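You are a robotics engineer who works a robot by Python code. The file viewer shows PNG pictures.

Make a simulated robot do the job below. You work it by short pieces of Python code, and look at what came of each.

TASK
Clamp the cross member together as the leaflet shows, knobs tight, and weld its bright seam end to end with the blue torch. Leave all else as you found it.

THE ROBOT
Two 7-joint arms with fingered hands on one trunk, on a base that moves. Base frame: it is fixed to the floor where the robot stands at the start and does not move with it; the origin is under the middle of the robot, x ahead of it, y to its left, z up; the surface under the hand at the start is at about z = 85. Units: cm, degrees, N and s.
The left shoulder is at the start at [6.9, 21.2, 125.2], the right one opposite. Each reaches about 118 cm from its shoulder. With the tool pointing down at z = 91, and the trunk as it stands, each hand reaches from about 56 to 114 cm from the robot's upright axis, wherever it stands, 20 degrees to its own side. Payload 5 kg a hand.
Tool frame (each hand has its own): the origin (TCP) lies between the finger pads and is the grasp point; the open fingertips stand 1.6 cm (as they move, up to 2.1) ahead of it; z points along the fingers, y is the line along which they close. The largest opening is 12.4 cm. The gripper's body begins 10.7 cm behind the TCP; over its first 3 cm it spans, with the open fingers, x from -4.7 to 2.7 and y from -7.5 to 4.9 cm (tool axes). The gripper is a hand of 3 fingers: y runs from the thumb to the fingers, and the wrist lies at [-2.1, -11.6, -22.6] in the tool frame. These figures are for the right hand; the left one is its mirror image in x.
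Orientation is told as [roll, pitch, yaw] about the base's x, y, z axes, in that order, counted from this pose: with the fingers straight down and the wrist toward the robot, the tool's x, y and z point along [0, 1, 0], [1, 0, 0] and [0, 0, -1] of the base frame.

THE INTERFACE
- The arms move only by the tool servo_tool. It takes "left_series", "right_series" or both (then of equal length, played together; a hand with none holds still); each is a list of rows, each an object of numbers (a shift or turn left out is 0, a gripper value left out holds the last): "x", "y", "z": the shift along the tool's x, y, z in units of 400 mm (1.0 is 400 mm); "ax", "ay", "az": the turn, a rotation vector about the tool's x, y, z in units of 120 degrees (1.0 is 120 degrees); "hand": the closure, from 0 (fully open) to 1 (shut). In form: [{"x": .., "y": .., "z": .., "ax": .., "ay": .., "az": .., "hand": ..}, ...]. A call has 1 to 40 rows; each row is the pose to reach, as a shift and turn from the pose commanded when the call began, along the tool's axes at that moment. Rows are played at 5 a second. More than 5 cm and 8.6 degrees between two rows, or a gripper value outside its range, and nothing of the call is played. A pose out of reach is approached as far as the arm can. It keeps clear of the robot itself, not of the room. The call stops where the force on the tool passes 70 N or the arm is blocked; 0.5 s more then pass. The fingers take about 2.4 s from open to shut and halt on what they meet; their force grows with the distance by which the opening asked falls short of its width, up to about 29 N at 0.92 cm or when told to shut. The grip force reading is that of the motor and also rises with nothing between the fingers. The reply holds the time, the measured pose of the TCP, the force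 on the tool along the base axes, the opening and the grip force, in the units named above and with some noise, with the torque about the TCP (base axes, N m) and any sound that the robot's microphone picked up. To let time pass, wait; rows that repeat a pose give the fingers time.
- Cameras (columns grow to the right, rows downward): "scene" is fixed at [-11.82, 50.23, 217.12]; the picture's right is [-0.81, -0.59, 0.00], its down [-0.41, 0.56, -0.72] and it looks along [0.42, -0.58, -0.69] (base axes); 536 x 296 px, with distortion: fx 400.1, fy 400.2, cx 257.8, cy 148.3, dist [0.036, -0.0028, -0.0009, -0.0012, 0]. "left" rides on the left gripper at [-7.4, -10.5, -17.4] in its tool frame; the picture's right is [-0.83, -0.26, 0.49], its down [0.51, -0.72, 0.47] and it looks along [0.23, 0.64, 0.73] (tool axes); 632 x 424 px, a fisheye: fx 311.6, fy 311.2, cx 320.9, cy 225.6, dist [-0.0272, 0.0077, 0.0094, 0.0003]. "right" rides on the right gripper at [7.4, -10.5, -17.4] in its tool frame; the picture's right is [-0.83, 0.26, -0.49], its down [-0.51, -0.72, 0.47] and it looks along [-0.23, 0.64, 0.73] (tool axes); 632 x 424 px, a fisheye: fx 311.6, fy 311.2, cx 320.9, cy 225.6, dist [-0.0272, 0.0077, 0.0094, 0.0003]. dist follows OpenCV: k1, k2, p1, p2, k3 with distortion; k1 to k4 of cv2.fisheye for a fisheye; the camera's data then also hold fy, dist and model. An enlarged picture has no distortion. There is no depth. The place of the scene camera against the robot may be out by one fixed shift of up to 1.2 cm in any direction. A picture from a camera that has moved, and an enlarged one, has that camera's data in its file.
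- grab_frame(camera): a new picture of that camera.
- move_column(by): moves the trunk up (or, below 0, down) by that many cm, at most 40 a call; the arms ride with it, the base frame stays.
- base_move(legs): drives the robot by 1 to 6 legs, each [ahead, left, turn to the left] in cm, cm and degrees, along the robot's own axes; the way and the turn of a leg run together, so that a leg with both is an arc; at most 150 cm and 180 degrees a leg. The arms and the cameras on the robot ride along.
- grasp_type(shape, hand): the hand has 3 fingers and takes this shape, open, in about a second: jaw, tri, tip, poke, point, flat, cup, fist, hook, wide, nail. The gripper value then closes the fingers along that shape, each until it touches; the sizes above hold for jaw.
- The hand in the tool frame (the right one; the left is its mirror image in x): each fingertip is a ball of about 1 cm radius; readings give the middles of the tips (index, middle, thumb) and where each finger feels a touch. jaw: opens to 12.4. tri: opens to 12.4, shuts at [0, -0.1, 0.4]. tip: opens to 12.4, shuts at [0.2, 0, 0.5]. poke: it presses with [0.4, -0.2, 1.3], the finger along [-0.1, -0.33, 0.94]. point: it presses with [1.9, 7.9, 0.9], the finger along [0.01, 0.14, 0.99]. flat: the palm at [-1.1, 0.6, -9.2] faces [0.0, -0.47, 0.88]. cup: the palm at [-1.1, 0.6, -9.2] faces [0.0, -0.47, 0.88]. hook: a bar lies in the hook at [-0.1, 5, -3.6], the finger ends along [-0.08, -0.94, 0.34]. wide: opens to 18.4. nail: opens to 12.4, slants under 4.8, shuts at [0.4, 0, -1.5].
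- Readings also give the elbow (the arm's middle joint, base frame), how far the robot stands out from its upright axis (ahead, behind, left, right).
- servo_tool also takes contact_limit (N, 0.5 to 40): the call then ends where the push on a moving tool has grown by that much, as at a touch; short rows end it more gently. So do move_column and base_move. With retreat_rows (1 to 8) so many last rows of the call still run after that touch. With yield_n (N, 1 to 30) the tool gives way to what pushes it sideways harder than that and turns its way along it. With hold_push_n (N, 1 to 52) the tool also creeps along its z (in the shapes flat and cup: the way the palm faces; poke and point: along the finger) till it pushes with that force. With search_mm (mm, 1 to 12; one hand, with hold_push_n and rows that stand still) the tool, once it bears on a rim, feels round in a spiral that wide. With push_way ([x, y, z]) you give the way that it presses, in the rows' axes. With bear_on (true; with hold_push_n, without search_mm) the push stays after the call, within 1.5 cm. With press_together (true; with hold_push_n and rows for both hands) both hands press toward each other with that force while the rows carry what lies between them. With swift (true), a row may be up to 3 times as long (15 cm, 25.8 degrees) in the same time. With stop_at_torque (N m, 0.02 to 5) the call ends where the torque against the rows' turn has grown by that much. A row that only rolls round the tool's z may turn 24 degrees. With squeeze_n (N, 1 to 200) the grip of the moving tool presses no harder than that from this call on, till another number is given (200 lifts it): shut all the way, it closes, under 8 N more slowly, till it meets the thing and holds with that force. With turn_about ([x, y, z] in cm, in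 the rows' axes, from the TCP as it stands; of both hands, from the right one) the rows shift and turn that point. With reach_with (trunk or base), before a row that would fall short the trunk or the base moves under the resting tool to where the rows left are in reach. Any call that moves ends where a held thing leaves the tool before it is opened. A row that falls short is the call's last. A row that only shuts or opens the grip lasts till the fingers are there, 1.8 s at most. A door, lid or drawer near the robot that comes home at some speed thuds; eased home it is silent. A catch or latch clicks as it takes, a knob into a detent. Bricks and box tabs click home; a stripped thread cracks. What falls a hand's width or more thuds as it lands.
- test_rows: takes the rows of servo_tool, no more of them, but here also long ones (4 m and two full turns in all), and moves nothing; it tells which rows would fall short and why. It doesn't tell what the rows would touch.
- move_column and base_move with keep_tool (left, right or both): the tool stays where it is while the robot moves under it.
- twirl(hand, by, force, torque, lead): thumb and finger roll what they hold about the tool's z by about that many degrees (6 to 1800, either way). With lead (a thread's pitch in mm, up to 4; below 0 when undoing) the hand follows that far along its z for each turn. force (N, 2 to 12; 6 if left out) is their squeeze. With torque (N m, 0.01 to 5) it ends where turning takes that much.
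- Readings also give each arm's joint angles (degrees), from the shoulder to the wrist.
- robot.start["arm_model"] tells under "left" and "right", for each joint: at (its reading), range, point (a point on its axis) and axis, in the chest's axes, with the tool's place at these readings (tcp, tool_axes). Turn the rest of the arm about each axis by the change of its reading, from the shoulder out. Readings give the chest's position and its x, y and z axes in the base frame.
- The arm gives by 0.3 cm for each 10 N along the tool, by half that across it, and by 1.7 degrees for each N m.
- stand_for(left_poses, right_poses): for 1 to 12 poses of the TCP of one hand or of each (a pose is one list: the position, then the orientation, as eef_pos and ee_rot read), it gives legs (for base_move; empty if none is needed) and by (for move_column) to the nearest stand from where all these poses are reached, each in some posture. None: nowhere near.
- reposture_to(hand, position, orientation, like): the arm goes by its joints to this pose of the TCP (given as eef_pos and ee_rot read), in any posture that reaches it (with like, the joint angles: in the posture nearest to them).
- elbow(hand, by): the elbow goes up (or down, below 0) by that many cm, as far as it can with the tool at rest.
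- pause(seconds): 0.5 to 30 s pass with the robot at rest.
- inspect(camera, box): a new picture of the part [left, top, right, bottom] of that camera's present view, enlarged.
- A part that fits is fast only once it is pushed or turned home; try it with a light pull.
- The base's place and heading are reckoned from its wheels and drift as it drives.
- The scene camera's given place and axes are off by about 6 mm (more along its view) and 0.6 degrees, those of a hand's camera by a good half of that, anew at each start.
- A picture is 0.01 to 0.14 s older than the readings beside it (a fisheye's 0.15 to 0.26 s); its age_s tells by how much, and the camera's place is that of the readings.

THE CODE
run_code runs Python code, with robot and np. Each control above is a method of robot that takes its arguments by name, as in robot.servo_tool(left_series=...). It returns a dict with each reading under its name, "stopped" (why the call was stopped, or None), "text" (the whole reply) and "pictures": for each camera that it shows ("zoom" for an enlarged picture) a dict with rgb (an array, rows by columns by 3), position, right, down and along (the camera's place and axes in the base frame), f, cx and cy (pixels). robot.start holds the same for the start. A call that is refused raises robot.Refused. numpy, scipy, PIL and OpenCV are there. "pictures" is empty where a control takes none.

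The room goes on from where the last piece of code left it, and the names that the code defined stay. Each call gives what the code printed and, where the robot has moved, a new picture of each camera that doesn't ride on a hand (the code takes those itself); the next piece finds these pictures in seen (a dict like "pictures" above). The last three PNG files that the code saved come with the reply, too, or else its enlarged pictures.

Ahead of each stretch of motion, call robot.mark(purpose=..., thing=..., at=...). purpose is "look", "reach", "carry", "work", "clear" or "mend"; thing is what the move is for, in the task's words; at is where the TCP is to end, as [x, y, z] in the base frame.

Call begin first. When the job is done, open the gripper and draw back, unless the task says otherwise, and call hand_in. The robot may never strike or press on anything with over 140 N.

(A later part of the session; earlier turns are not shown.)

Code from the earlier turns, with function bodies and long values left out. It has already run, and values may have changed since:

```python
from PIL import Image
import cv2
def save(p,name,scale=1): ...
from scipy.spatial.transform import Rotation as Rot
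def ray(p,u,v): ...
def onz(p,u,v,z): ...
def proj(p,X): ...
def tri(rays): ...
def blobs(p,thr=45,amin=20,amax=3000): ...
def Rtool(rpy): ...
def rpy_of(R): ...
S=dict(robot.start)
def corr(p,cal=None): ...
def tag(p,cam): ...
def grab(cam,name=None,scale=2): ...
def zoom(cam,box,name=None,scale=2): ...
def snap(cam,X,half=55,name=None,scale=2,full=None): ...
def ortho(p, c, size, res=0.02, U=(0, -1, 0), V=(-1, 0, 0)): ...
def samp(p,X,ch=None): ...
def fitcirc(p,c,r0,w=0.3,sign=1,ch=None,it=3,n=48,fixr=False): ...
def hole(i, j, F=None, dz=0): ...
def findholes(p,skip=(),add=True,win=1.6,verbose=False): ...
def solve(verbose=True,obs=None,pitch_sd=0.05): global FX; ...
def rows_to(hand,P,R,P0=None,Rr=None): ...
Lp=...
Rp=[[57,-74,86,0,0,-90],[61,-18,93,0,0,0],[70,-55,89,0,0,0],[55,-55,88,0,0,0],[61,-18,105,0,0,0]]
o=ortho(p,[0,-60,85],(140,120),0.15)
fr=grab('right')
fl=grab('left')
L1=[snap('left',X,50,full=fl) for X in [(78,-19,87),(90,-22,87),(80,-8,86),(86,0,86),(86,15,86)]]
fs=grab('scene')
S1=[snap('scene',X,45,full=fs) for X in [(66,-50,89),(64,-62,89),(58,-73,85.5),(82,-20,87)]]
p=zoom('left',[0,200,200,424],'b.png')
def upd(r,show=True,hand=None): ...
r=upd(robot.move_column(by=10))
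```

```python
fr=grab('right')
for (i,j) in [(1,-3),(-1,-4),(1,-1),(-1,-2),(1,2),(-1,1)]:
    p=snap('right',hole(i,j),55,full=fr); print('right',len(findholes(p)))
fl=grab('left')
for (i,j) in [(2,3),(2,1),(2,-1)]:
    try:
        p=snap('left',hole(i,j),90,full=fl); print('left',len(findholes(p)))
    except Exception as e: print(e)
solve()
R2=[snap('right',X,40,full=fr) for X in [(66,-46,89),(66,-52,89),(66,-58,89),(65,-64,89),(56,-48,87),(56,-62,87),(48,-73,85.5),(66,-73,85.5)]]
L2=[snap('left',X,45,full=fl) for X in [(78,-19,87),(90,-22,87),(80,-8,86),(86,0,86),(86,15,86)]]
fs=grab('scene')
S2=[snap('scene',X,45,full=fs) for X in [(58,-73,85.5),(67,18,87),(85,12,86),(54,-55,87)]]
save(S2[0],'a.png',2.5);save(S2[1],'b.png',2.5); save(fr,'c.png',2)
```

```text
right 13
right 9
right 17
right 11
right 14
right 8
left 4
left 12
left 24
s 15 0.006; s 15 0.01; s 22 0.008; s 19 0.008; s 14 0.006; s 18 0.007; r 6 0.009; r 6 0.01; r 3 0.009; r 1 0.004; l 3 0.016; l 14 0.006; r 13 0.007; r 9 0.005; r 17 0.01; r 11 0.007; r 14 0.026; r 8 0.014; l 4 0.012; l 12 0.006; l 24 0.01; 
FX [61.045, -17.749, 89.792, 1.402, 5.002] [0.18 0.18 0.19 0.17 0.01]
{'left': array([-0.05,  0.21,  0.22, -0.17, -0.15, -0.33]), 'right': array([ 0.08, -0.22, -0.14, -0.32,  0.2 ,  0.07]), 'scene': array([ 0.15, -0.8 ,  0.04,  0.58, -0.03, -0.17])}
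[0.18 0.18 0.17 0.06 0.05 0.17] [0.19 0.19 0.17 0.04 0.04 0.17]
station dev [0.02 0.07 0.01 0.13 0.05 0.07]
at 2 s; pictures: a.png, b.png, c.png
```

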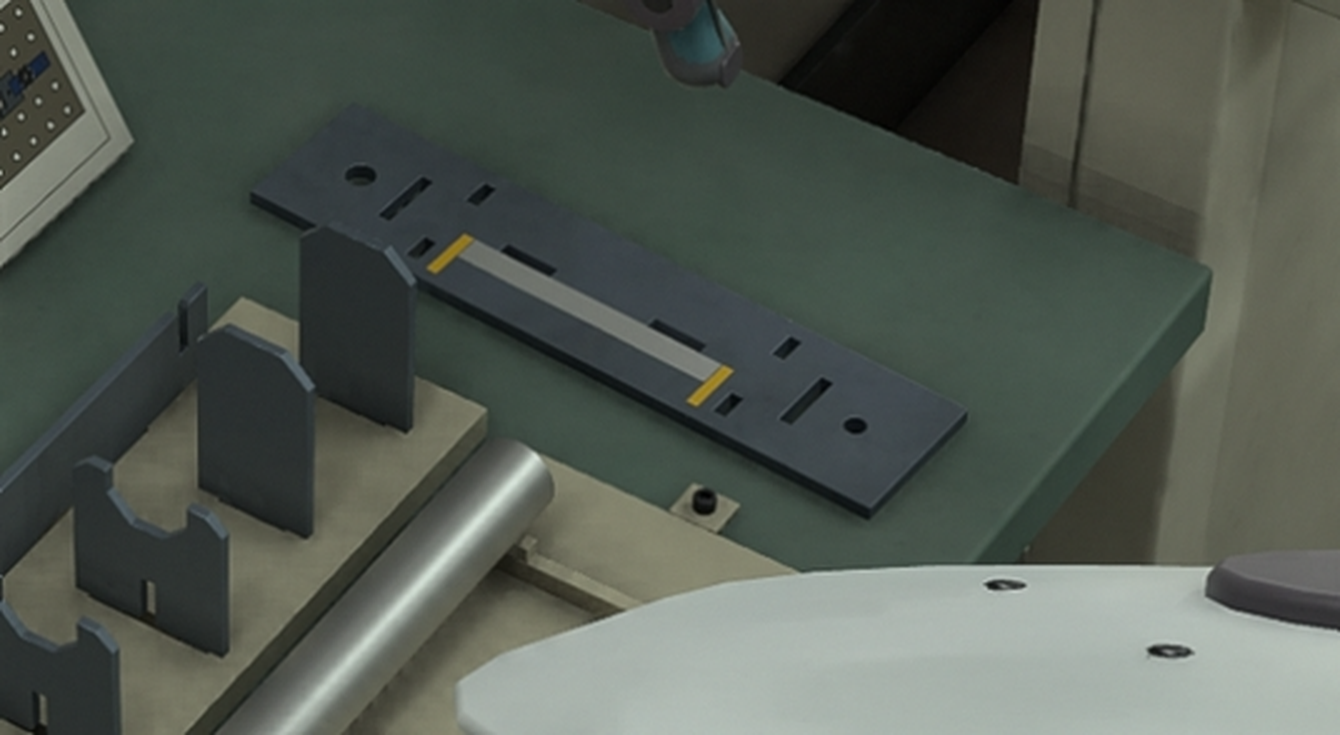

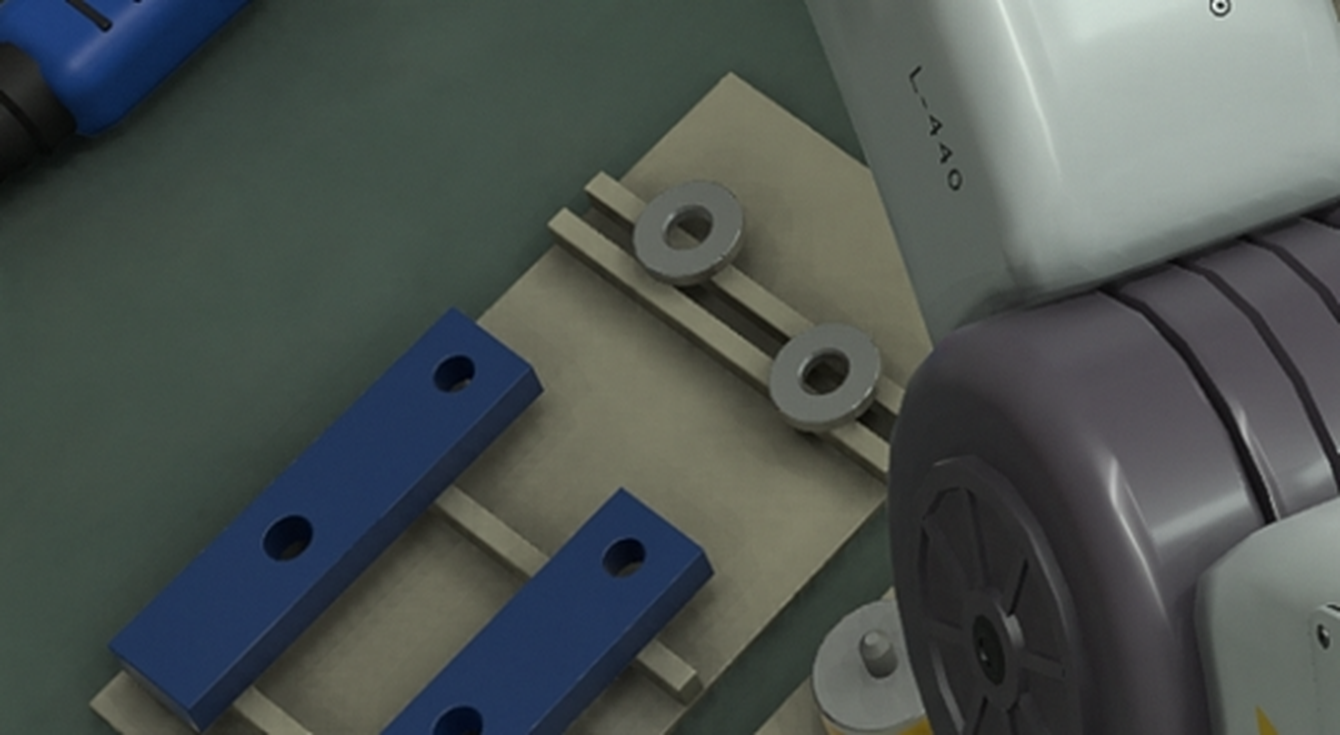

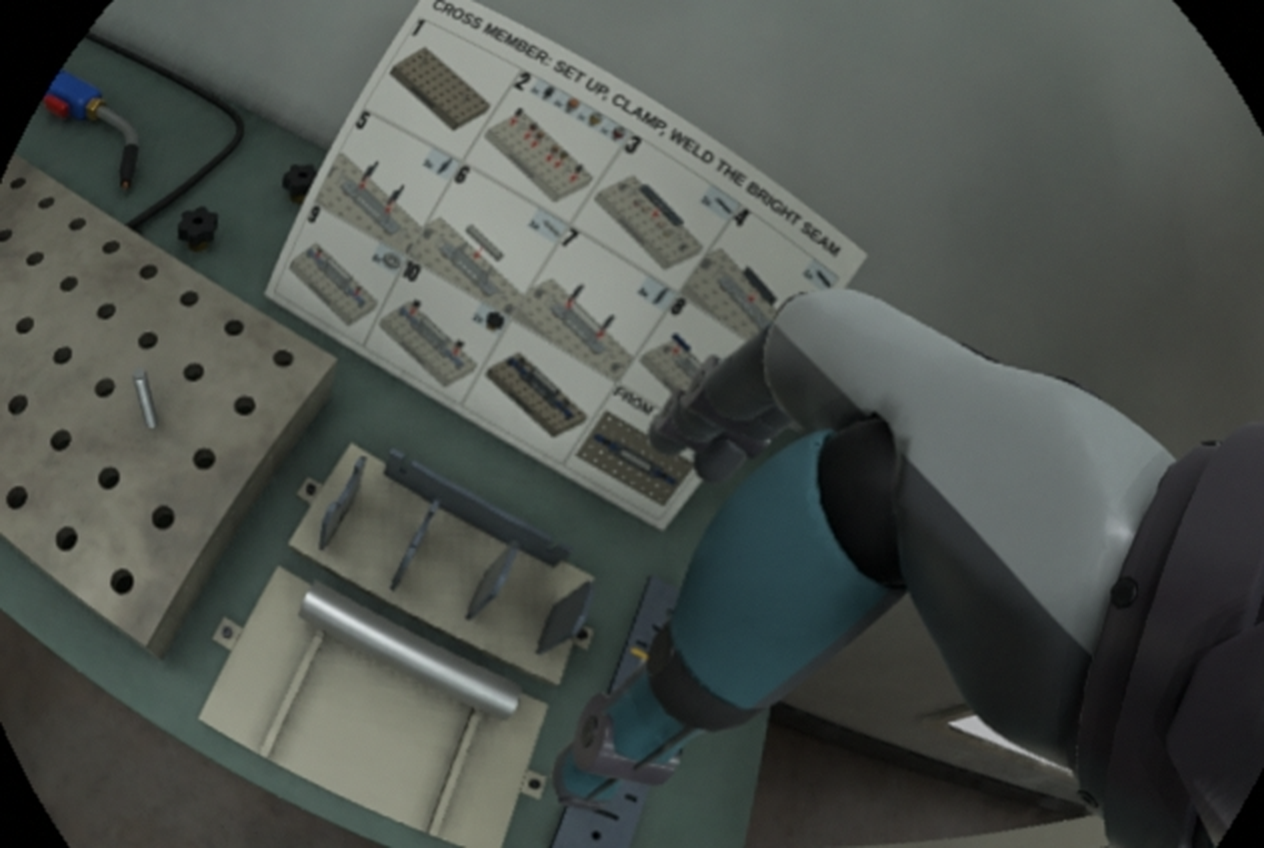

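```python
from scipy.interpolate import BSpline
from scipy.spatial.transform import Slerp
def cur(h): return np.array(S[h+'_eef_pos'],float),Rtool(S[h+'_ee_rot'])
CLO={'left':0.0,'right':0.0}
def clo(w): return float(np.clip(1-w/12.4,0,1))
def plan(h,wps,step=3.6,astep=7.0,blend=4.0,start=None,nmin=2,ease=True):
    """wps: list of (P,R or rpy or None,closure or None). Rounded corners, eased speed."""
    P0,Ra=start or cur(h); Ps=[P0];Rs=[Ra];Cs=[CLO[h]]
    for w in wps:
        P,R,c=(list(w)+[None,None])[:3]
        Ps.append(np.array(P,float)); Rs.append(Rs[-1] if R is None else (Rtool(R) if np.ndim(R)==1 else np.array(R))); Cs.append(Cs[-1] if c is None else c)
    n=len(Ps); T=[0.]
    for i in range(1,n):
        T.append(T[-1]+max(np.linalg.norm(Ps[i]-Ps[i-1])/step,np.degrees(Rot.from_matrix(Rs[i-1].T@Rs[i]).magnitude())/astep,abs(Cs[i]-Cs[i-1])/0.085,1e-3))
    T=np.array(T); Ps=np.array(Ps); sl=Slerp(T,Rot.from_matrix(np.array(Rs)))
    def lin(t): return np.array([np.interp(t,T,Ps[:,k]) for k in range(3)])
    def at(t):
        for i in range(1,n-1):
            b=min(blend/step,0.5*(T[i]-T[i-1]),0.5*(T[i+1]-T[i]))
            if abs(t-T[i])<b:
                s=(t-T[i]+b)/(2*b); return (1-s)**2*lin(T[i]-b)+2*s*(1-s)*Ps[i]+s*s*lin(T[i]+b)
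        return lin(t)
    N=max(nmin,int(np.ceil(T[-1]+(1.6 if ease else 0))))
    v=np.minimum(1,np.minimum(np.arange(1,N+1)/2.2,np.arange(N,0,-1)/2.6)) if ease else np.ones(N)
    while v.sum()<T[-1]:
        N+=1; v=np.minimum(1,np.minimum(np.arange(1,N+1)/2.2,np.arange(N,0,-1)/2.6)) if ease else np.ones(N)
    ts=np.minimum(np.cumsum(v)/v.sum()*T[-1],T[-1])
    return [(at(t),sl(t).as_matrix(),float(np.interp(t,T,Cs))) for t in ts]
def torows(h,pl,base=None):
    P0,Ra=base or cur(h); rows=[]
    for P,R,c in pl:
        r={k:float(v) for k,v in rows_to(h,P,R,P0,Ra).items()}
        if c is not None: r['hand']=float(np.clip(c,0,1))
        rows.append(r)
    return rows
def go(h,wps,test=True,step=3.6,astep=7.0,blend=4.0,nmin=2,ease=True,show=True,**kw):
    pl=plan(h,wps,step,astep,blend,nmin=nmin,ease=ease); assert len(pl)<=40,len(pl)
    rows=torows(h,pl)
    if test:
        t=robot.test_rows(**{h+'_series':rows})['text']
        if 'every row is in reach' not in t: raise Exception(t)
    r=robot.servo_tool(**{h+'_series':rows},**kw); CLO[h]=pl[-1][2]
    return upd(r,show,h)
robot.mark(purpose='reach',thing='locator pins',at=[53,25,101])
r=go('left',[((53,25,101),[0,0,-10],clo(4.6))])
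print(S['left_fingertips'],S['left_joint angles'])
fl=grab('left','a.png')
p=snap('left',(52.5,19.5,88),75,'b.png',full=fl)
```

```text
left pos [52.68, 25.0, 101.12] rot [0.1, -0.6, -9.8] F [0.5, 0.5, -0.3] T [-0.01, -0.01, -0.02] w 4.67 gf 0.0 elb [11.36, 55.51, 104.02] | t 5.1 stopped: None
   > left joints allow a turn about the tool's z of: [230.0, -40.0]
[[-0.79, 3.21, 0.49], [1.49, 3.24, 0.49], [-0.11, -3.5, 0.37]] [21.6, 46.6, -13.8, 134.5, 36.2, -86.9, 30.9]
at 5 s; pictures: scene, a.png, b.png
```

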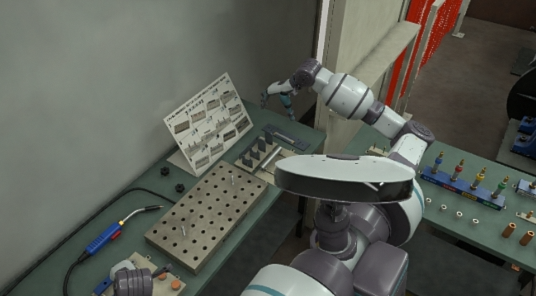

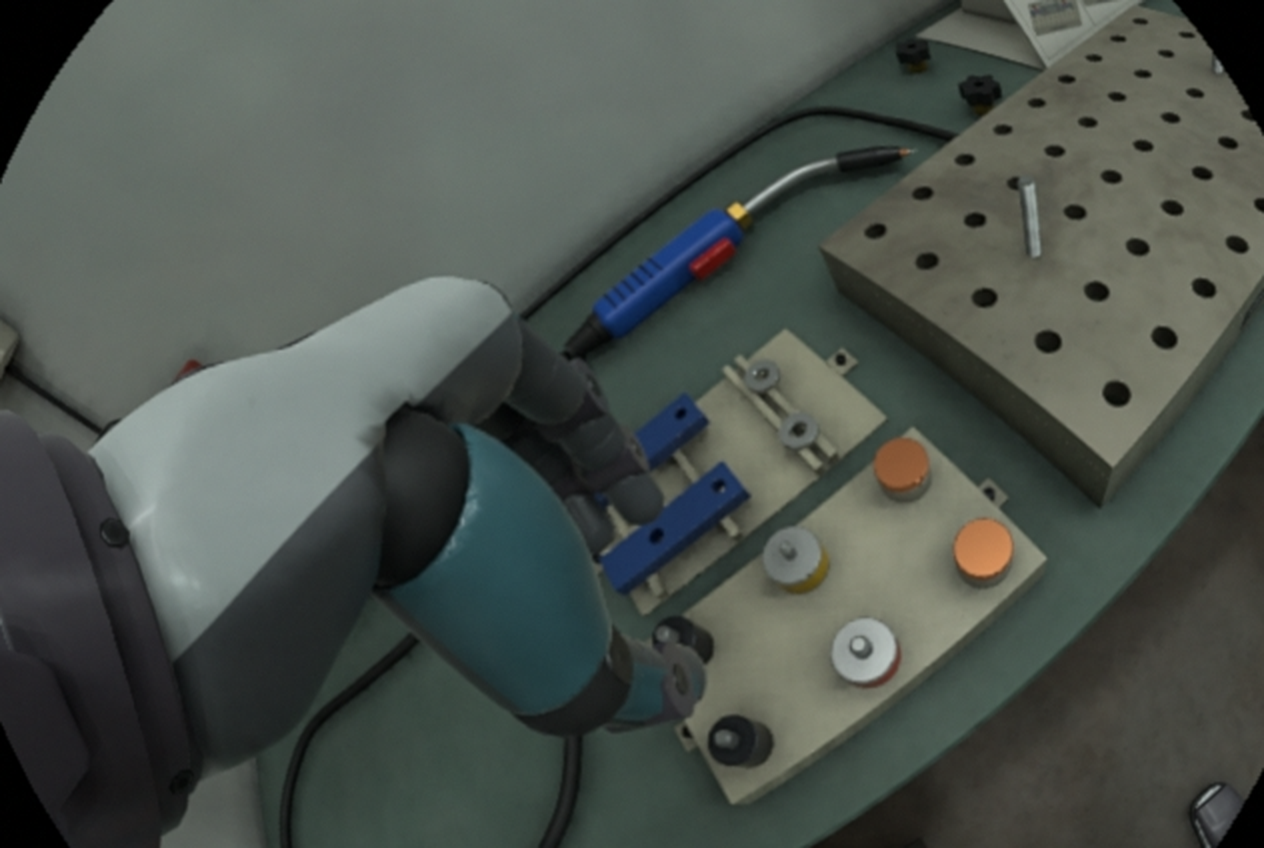

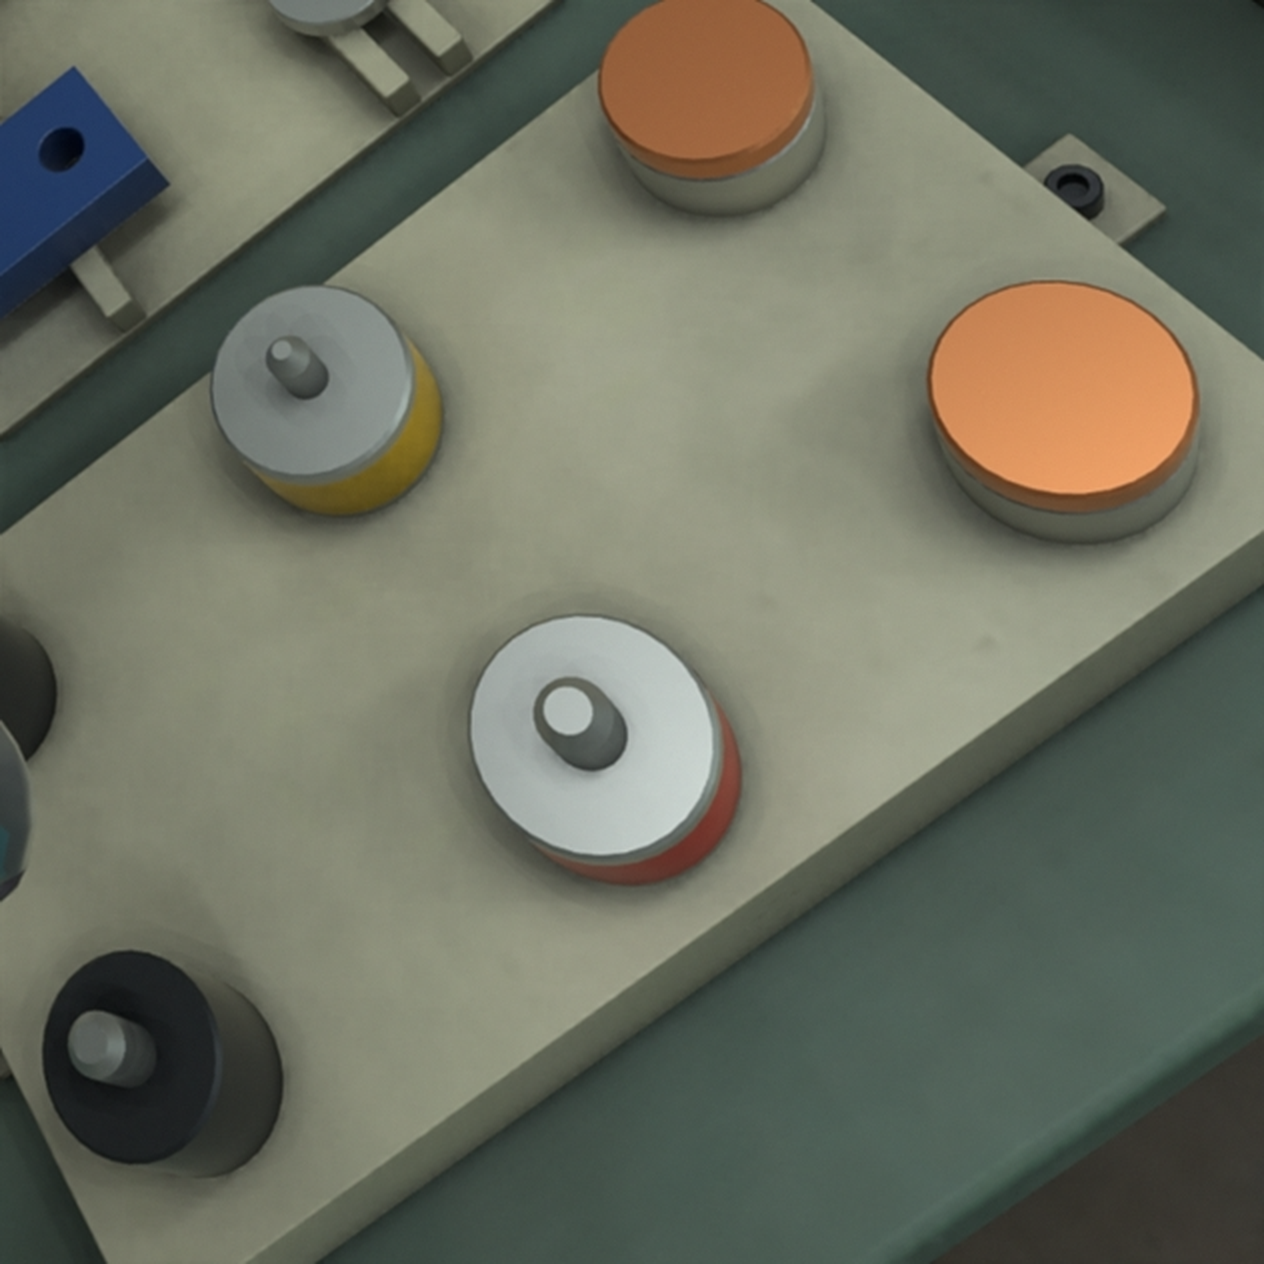

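```python
for (i,j) in [(1,3),(-1,3),(1,1),(-1,1),(1,-1)]:
    p=snap('left',hole(i,j),55,full=fl); print('left',len(findholes(p)))
solve()
fl=grab('left'); fs=grab('scene')
def stereo_circ(ps,c,r0,zs,**kw):
    out=[]
    for z in zs:
        fs_=[]
        for p in ps:
            o=p['position']; c0=np.array(c,float)
            cc=c0 if p is not ps[0] else c0
            f=fitcirc(p,[c0[0],c0[1],z],r0,**kw); fs_.append(f)
        out.append(fs_)
    return out
PL={n:snap('left',X,35,full=fl) for n,X in dict(o1=(55.8,13,89.3),o2=(49.5,13,89.3),y=(55.8,19.5,89.3),r=(49.5,19.5,89.3),k2=(49.5,26,90),k1=(55.8,26,90)).items()}
ps=snap('scene',(54,14,89),40,full=fs)
pw=snap('left',(52.5,19.5,88),85,full=fl)
ims=[ortho(pw,[53,19.5,89.3],(22,14),0.02),ortho(ps,[53,19.5,89.3],(22,14),0.02)]
def grid(im,c,size,res,stepc=1,U=(0,-1,0),V=(-1,0,0),lab=2):
    im=im.copy(); ny,nx=im.shape[:2]; c=np.array(c,float); U=np.array(U,float);V=np.array(V,float)
    cu,cv=c@U,c@V; su=np.sign(U[np.abs(U).argmax()]); sv=np.sign(V[np.abs(V).argmax()])
    ov=im.copy()
    for a in np.arange(np.ceil((cu-nx/2*res)/stepc),np.floor((cu+nx/2*res)/stepc)+1)*stepc:
        x=int(round((a-cu)/res+(nx-1)/2)); cv2.line(ov,(x,0),(x,ny),(0,255,255),1); cv2.putText(im,'%g'%(a*su),(x+2,12),0,0.4,(255,255,0),1)
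    for b in np.arange(np.ceil((cv-ny/2*res)/stepc),np.floor((cv+ny/2*res)/stepc)+1)*stepc:
        y=int(round((b-cv)/res+(ny-1)/2)); cv2.line(ov,(0,y),(nx,y),(0,255,255),1); cv2.putText(im,'%g'%(b*sv),(2,y-2),0,0.4,(255,255,0),1)
    return np.where((im==np.array([255,255,0])).all(2)[...,None],im,cv2.addWeighted(im,0.75,ov,0.25,0))
def og(p,c,size,res=0.02,stepc=1,**kw): return grid(ortho(corr(p),c,size,res,**kw),c,size,res,stepc,**kw)
Image.fromarray(np.vstack([og(q,[53,19.5,89.3],(22,12)) for q in (pw,ps)])).save('a.png')
```

```text
left 11
left 14
left 19
left 29
left 26
s 15 0.006; s 15 0.01; s 22 0.008; s 19 0.008; s 14 0.006; s 18 0.007; r 6 0.009; r 6 0.01; r 3 0.009; r 1 0.004; l 3 0.017; l 14 0.01; r 13 0.007; r 9 0.005; r 17 0.01; r 11 0.007; r 14 0.026; r 8 0.014; l 4 0.01; l 12 0.006; l 24 0.008; l 11 0.01; l 14 0.01; l 19 0.013; l 29 0.011; l 26 0.012; 
FX [61.049, -17.759, 89.748, 1.512, 5.005] [0.16 0.16 0.18 0.05 0.  ]
{'left': array([-0.04,  0.14,  0.19, -0.31, -0.13, -0.43]), 'right': array([ 0.03, -0.16, -0.12, -0.32,  0.19, -0.04]), 'scene': array([-0.01, -0.92,  0.06,  0.58, -0.02, -0.06])}
[0.16 0.16 0.17 0.03 0.03 0.05] [0.18 0.19 0.17 0.04 0.04 0.06]
station dev [0.02 0.07 0.04 0.16 0.06 0.07]
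at 5 s; pictures: a.png
```

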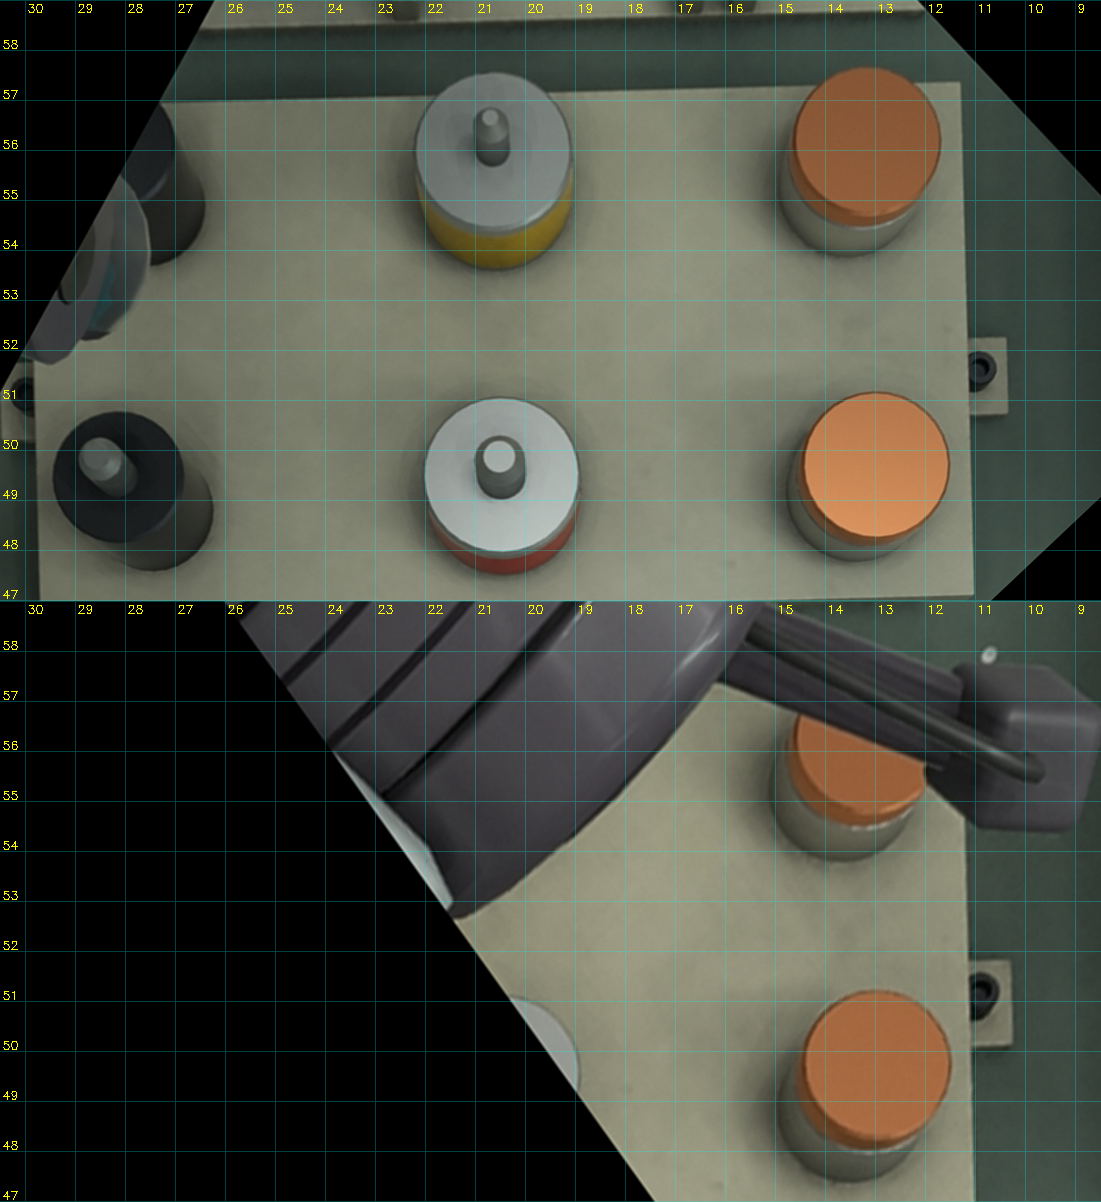

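```python
pins={}
for n,(c,r0) in dict(o1=((56.2,13.17,89.3),1.45),o2=((49.72,13.0,89.3),1.45),y=((56.03,20.65,89.3),1.55),r=((49.52,20.47,89.3),1.55),k2=((49.33,27.98,89.8),1.28)).items():
    f=fitcirc(corr(PL[n]),c,r0,0.12,sign=0); print(n,f); pins[n]=f[0]
pins['k1']=pins['k2']+pins['y']-pins['r']; print(pins['k1'])
def tcp_for(X,R,off): return np.array(X,float)-R@np.array(off,float)
Rg=Rtool([0,0,-15]); 
G=tcp_for([*pins['k2'][:2],89.3],Rg,[0.3,0,0])
robot.mark(purpose='reach',thing='black heel pin',at=G.tolist())
r=go('left',[(G+[0,0,7],Rg,clo(4.0)),(G+[0,0,3.0],Rg)])
print(G)
p=snap('left',pins['k2'],55,'a.png')
```

```text
o1 (array([56.18, 13.13, 89.3 ]), np.float64(1.4520360202048823), np.float64(0.011011850792495781))
o2 (array([49.71, 12.98, 89.3 ]), np.float64(1.4263169218814469), np.float64(0.0010300758125775245))
y (array([56.  , 20.65, 89.3 ]), np.float64(1.5293097508791975), np.float64(0.004679751379283781))
r (array([49.5 , 20.48, 89.3 ]), np.float64(1.527220525046075), np.float64(0.0016694119657145734))
k2 (array([49.31, 27.99, 89.8 ]), np.float64(1.2949985726959232), np.float64(0.0024017237369796662))
[55.81 28.16 89.8 ]
left pos [49.3, 27.77, 92.19] rot [-0.2, -0.1, -14.8] F [0.9, -0.3, 0.9] T [-0.01, -0.03, -0.02] w 4.15 gf 0.1 elb [3.16, 57.39, 104.82] | t 6.6 stopped: None
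   > left joints allow a turn about the tool's z of: [220.0, -120.0]
[49.23 27.7  89.3 ]
at 7 s; pictures: scene, a.png
```

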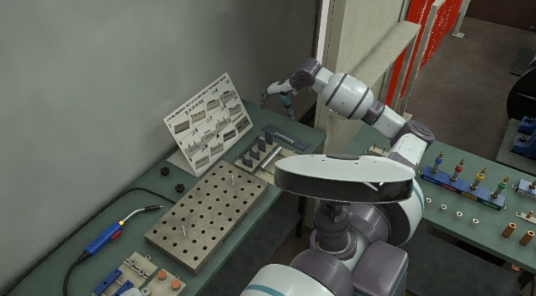

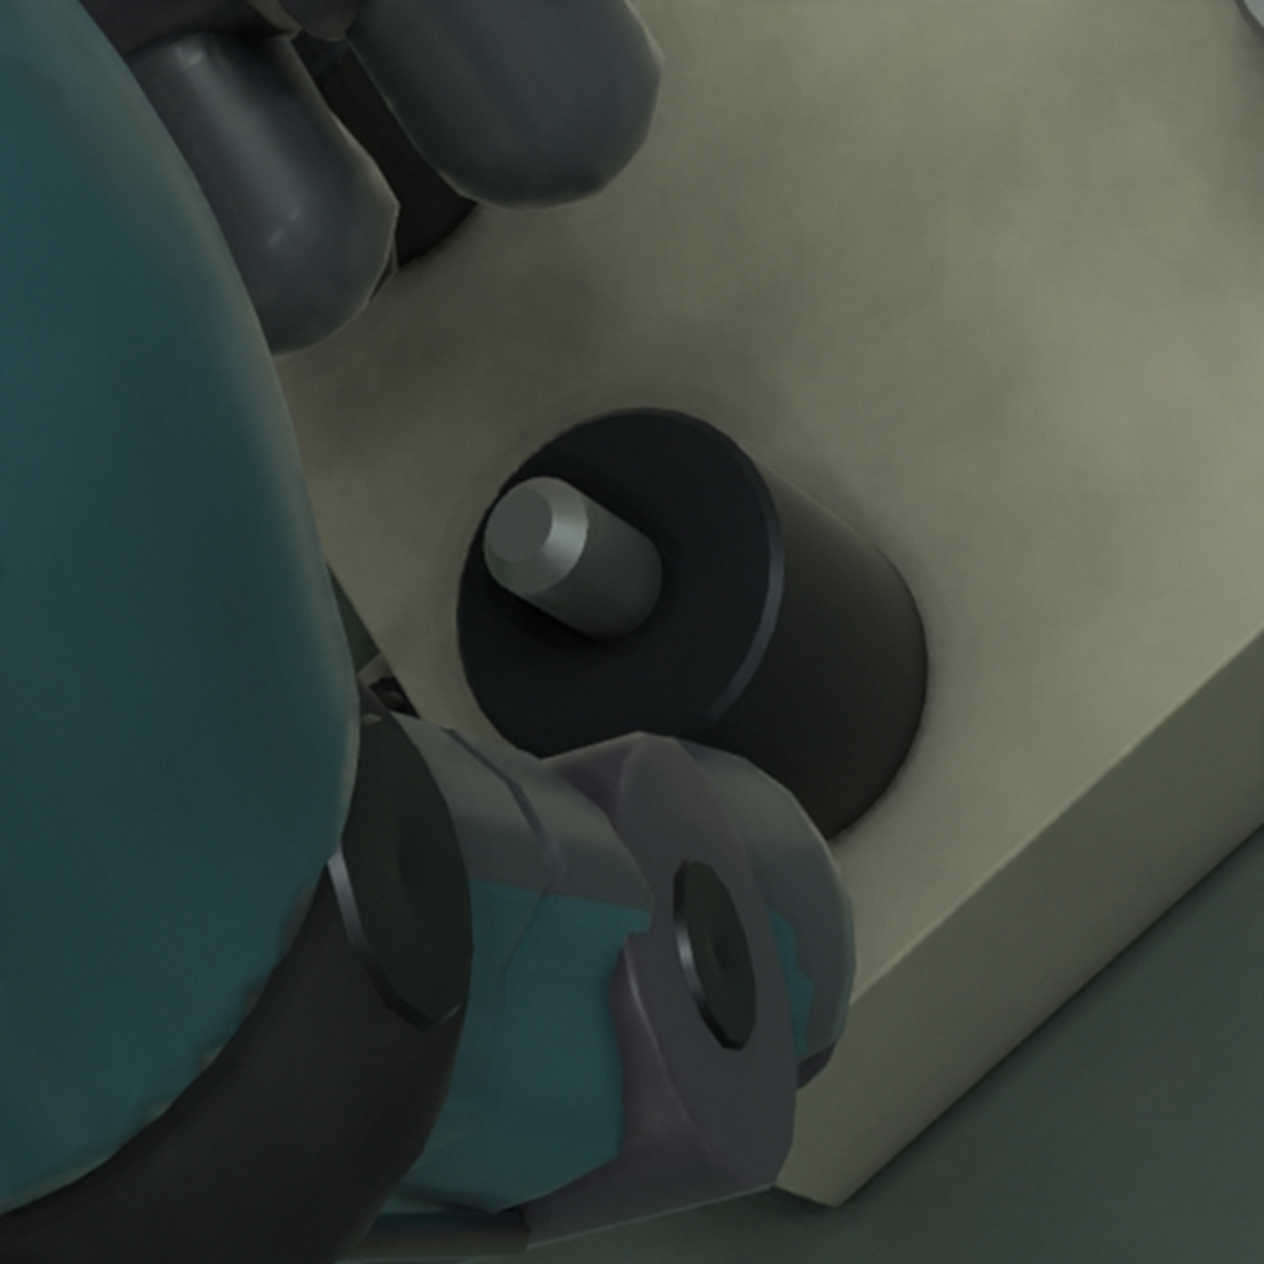

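```python
for z in (89.6,89.8,90.0):
    a=fitcirc(p,[*(onz(p,*proj(p,pins['k2'])[0],z)[:2]),z],1.29,0.15,sign=0); b=fitcirc(corr(PL['k2']),onz(corr(PL['k2']),*proj(corr(PL['k2']),pins['k2'])[0],z),1.29,0.12,sign=0)
    print(z,a,b)
fl=grab('left')
for (i,j) in [(1,4),(-1,4),(0,2)]:
    q=snap('left',hole(i,j),55,full=fl); print('left',len(findholes(q)))
solve()
```

```text
89.6 (array([49.52, 28.09, 89.6 ]), np.float64(1.3111095658775616), np.float64(0.0071065594184739345)) (array([49.37, 28.05, 89.6 ]), np.float64(1.3041652209550312), np.float64(0.0024031372735395795))
89.8 (array([49.4 , 28.04, 89.8 ]), np.float64(1.297822934004455), np.float64(0.007018733668573085)) (array([49.31, 27.99, 89.8 ]), np.float64(1.2949987464804142), np.float64(0.002403165718651179))
90.0 (array([49.27, 27.99, 90.  ]), np.float64(1.2845398373344772), np.float64(0.0069591034246335726)) (array([49.25, 27.93, 90.  ]), np.float64(1.2858322030590799), np.float64(0.0024115420825953082))
left 8
left 10
left 18
s 15 0.006; s 15 0.01; s 22 0.008; s 19 0.008; s 14 0.006; s 18 0.007; r 6 0.009; r 6 0.01; r 3 0.009; r 1 0.004; l 3 0.016; l 14 0.009; r 13 0.007; r 9 0.005; r 17 0.01; r 11 0.007; r 14 0.026; r 8 0.014; l 4 0.01; l 12 0.006; l 24 0.008; l 11 0.01; l 14 0.01; l 19 0.014; l 29 0.011; l 26 0.012; l 8 0.009; l 10 0.006; l 18 0.009; 
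FX [61.088, -17.755, 89.743, 1.497, 5.006] [0.16 0.15 0.17 0.05 0.  ]
{'left': array([-0.03,  0.2 ,  0.19, -0.28, -0.15, -0.42]), 'right': array([ 0.03, -0.13, -0.12, -0.32,  0.19, -0.02]), 'scene': array([ 0.03, -0.88,  0.08,  0.58, -0.02, -0.08])}
[0.15 0.15 0.17 0.03 0.03 0.05] [0.17 0.18 0.17 0.04 0.04 0.06]
station dev [0.02 0.08 0.04 0.15 0.06 0.07]
at 7 s; pictures: 190_zoom.png, 191_zoom.png, 192_zoom.png
```

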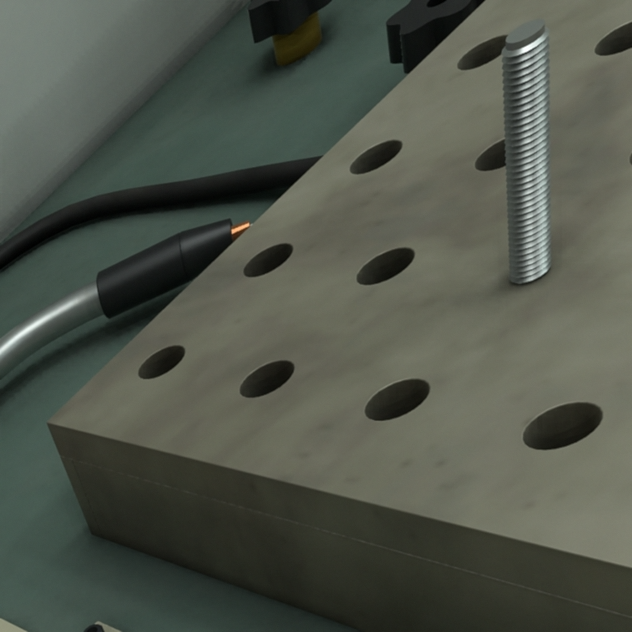

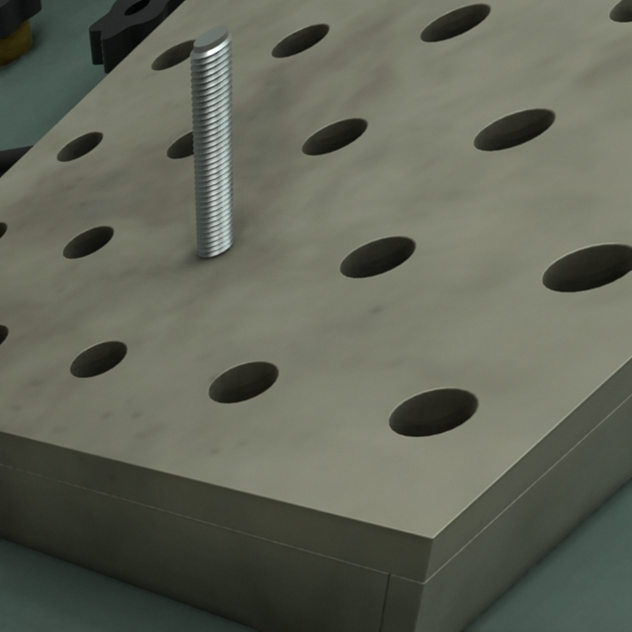

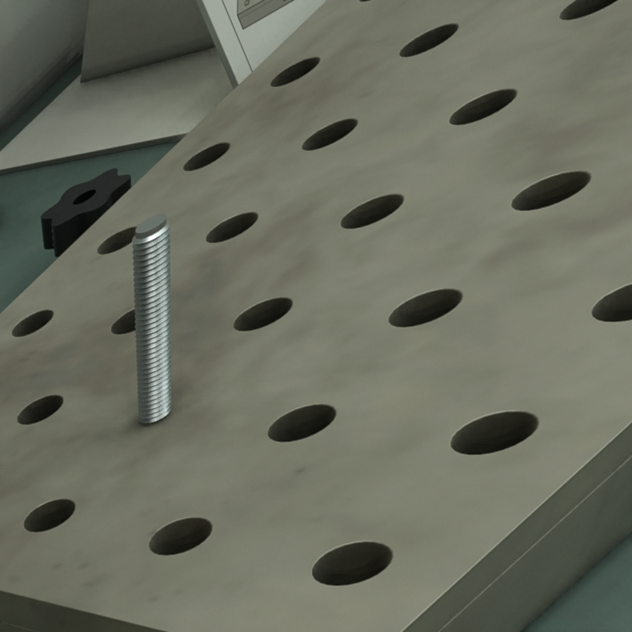

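```python
def hold(h,c,n=1,show=True,**kw):
    r=robot.servo_tool(**{h+'_series':[{'hand':float(c)} for _ in range(n)]},**kw); CLO[h]=c
    return upd(r,show,h)
G=tcp_for([49.32,27.99,89.4],Rg,[0.3,0,0])
r=go('left',[(G,Rg)],step=1.5,contact_limit=6)
r=hold('left',1.0,squeeze_n=15)
print(r['text'])
p=snap('left',pins['k2'],55,'a.png')
```

```text
left pos [49.32, 27.54, 90.47] rot [0.1, -0.1, -15.1] F [0.7, 0.0, 1.5] T [0.03, -0.08, -0.05] w 4.15 gf 0.2 elb [2.67, 56.93, 104.24] | t 8.2 stopped: stopped in row 4 (left hand): the force on the tool changed by as much as was asked; the commanded pose now lies on the row's line, as far along as the tool got
   > left_touch: [-, [1.78, 5.07, 0.18], -]
   > left joints allow a turn about the tool's z of: [220.0, -130.0]
   > stopped in row 4 (left hand): the force on the tool changed by as much as was asked; the commanded pose now lies on the row's line, as far along as the tool got
left pos [49.31, 27.68, 90.37] rot [0.0, 0.1, -15.1] F [-0.9, -0.9, -0.4] T [-0.01, 0.04, 0.01] w 1.78 gf 11.3 elb [2.67, 56.93, 104.24] | t 10.2 stopped: None
   > left_mean force: [-0.33, -0.16, 0.38]
   > left_touch: [[-0.43, 1.0, 0.56], [1.31, 1.05, 0.42], [0.12, -1.2, 0.29]]
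   > right_mean force: [-0.05, 0.06, -0.03]
   > left joints allow a turn about the tool's z of: [220.0, -130.0]
clock: 10.2
left_eef_pos: [49.31, 27.68, 90.37]
left_ee_rot: [0.0, 0.1, -15.1]
left_wrist_force: [-0.9, -0.9, -0.4]
left_mean force: [-0.33, -0.16, 0.38]
left_ft_torque: [-0.01, 0.04, 0.01]
left_gripper_width: 1.78
left_grasp_force: 11.3
left_shape: jaw
left_fingertips: [[-0.86, 1.61, 0.44], [1.56, 1.77, 0.49], [-0.11, -1.98, 0.34]]
left_touch: [[-0.43, 1.0, 0.56], [1.31, 1.05, 0.42], [0.12, -1.2, 0.29]]
left_joint angles: [6.1, 49.4, -11.3, 130.7, 34.3, -70.1, 23.2]
left_elbow: [2.67, 56.93, 104.24]
right_eef_pos: [58.4, -61.06, 111.33]
right_ee_rot: [-0.2, -0.2, 0.0]
right_wrist_force: [0.3, 0.2, 0.9]
right_mean force: [-0.05, 0.06, -0.03]
right_ft_torque: [0.0, -0.02, 0.01]
right_gripper_width: 12.37
right_grasp_force: 0.0
right_shape: jaw
right_fingertips: [[0.88, 7.07, 0.45], [-1.66, 7.16, 0.51], [-0.02, -7.21, 0.19]]
right_joint angles: [9.2, 68.4, 17.8, 105.5, 66.7, -73.2, 8.3]
right_elbow: [5.05, -66.05, 119.61]
left joints allow a turn about the tool's z of: [220.0, -130.0]
trunk travel left (down, up): [-54.6, 1.8]
robot x, y, heading: [-0.26, 0.08, 0.0]
stands out: [67.9, 26.0, 66.7, 74.4]
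chest position: [-0.07, -0.06, 136.64]
chest axes: [[0.9814, 0.0, -0.1922], [0.0, 1.0, 0.0], [0.1922, 0.0, 0.9814]]
at 10 s; pictures: scene, a.png
```

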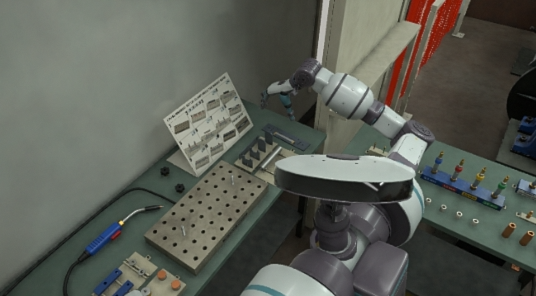

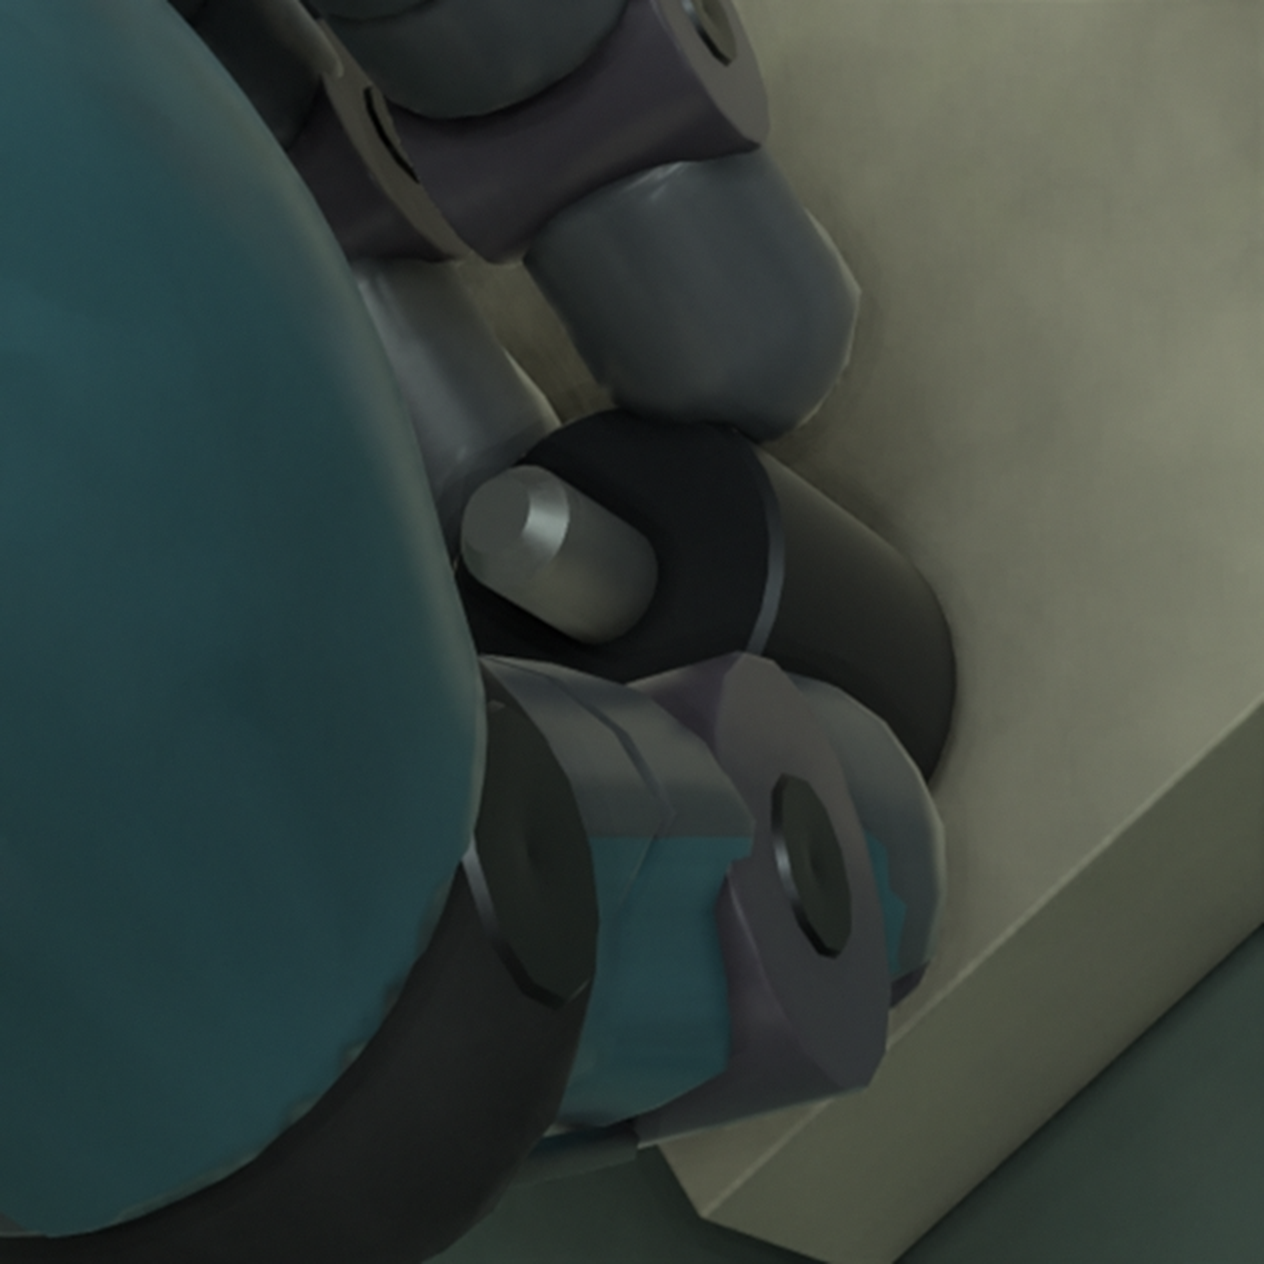

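```python
robot.mark(purpose='mend',thing='black heel pin',at=G.tolist())
r=hold('left',clo(3.0))
G=tcp_for([49.32,27.99,89.4],Rg,[0.3,0.05,0])
r=go('left',[(G,Rg)],step=1.5,contact_limit=6)
if r['stopped'] is None:
    r=hold('left',1.0,squeeze_n=15)
    print(S['left_fingertips'])
p=snap('left',pins['k2'],55,'a.png')
```

```text
left pos [49.34, 27.69, 90.37] rot [0.0, 0.1, -15.1] F [-0.4, 0.3, -0.7] T [-0.02, 0.0, -0.03] w 2.97 gf 0.0 elb [2.67, 56.93, 104.24] | t 11.3 stopped: None
   > left_mean force: [-0.46, -0.46, 0.56]
   > right_mean force: [0.1, -0.18, -0.06]
   > left joints allow a turn about the tool's z of: [220.0, -130.0]
left pos [49.17, 27.65, 89.52] rot [0.1, 0.0, -15.1] F [-2.0, -0.1, 1.8] T [0.0, -0.11, 0.03] w 3.0 gf 0.0 elb [2.3, 56.88, 104.54] | t 12.4 stopped: None
   > left_touch: [-, [1.92, 5.19, -0.63], -]
   > left joints allow a turn about the tool's z of: [220.0, -130.0]
left pos [49.09, 27.58, 89.56] rot [0.0, 0.1, -15.1] F [-0.7, 0.2, -0.5] T [-0.05, -0.03, 0.03] w 1.66 gf 10.7 elb [2.32, 56.88, 104.03] | t 13.6 stopped: None
   > left_mean force: [-0.3, -0.03, 0.67]
   > left_touch: [[-0.41, 0.91, 0.54], [1.24, 1.18, 0.49], [0.06, -1.19, 0.41]]
   > right_mean force: [0.06, 0.17, -0.03]
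   > left joints allow a turn about the tool's z of: [220.0, -130.0]
[[-0.81, 1.66, 0.59], [1.65, 1.81, 0.48], [-0.01, -2.03, 0.34]]
at 14 s; pictures: scene, a.png
```

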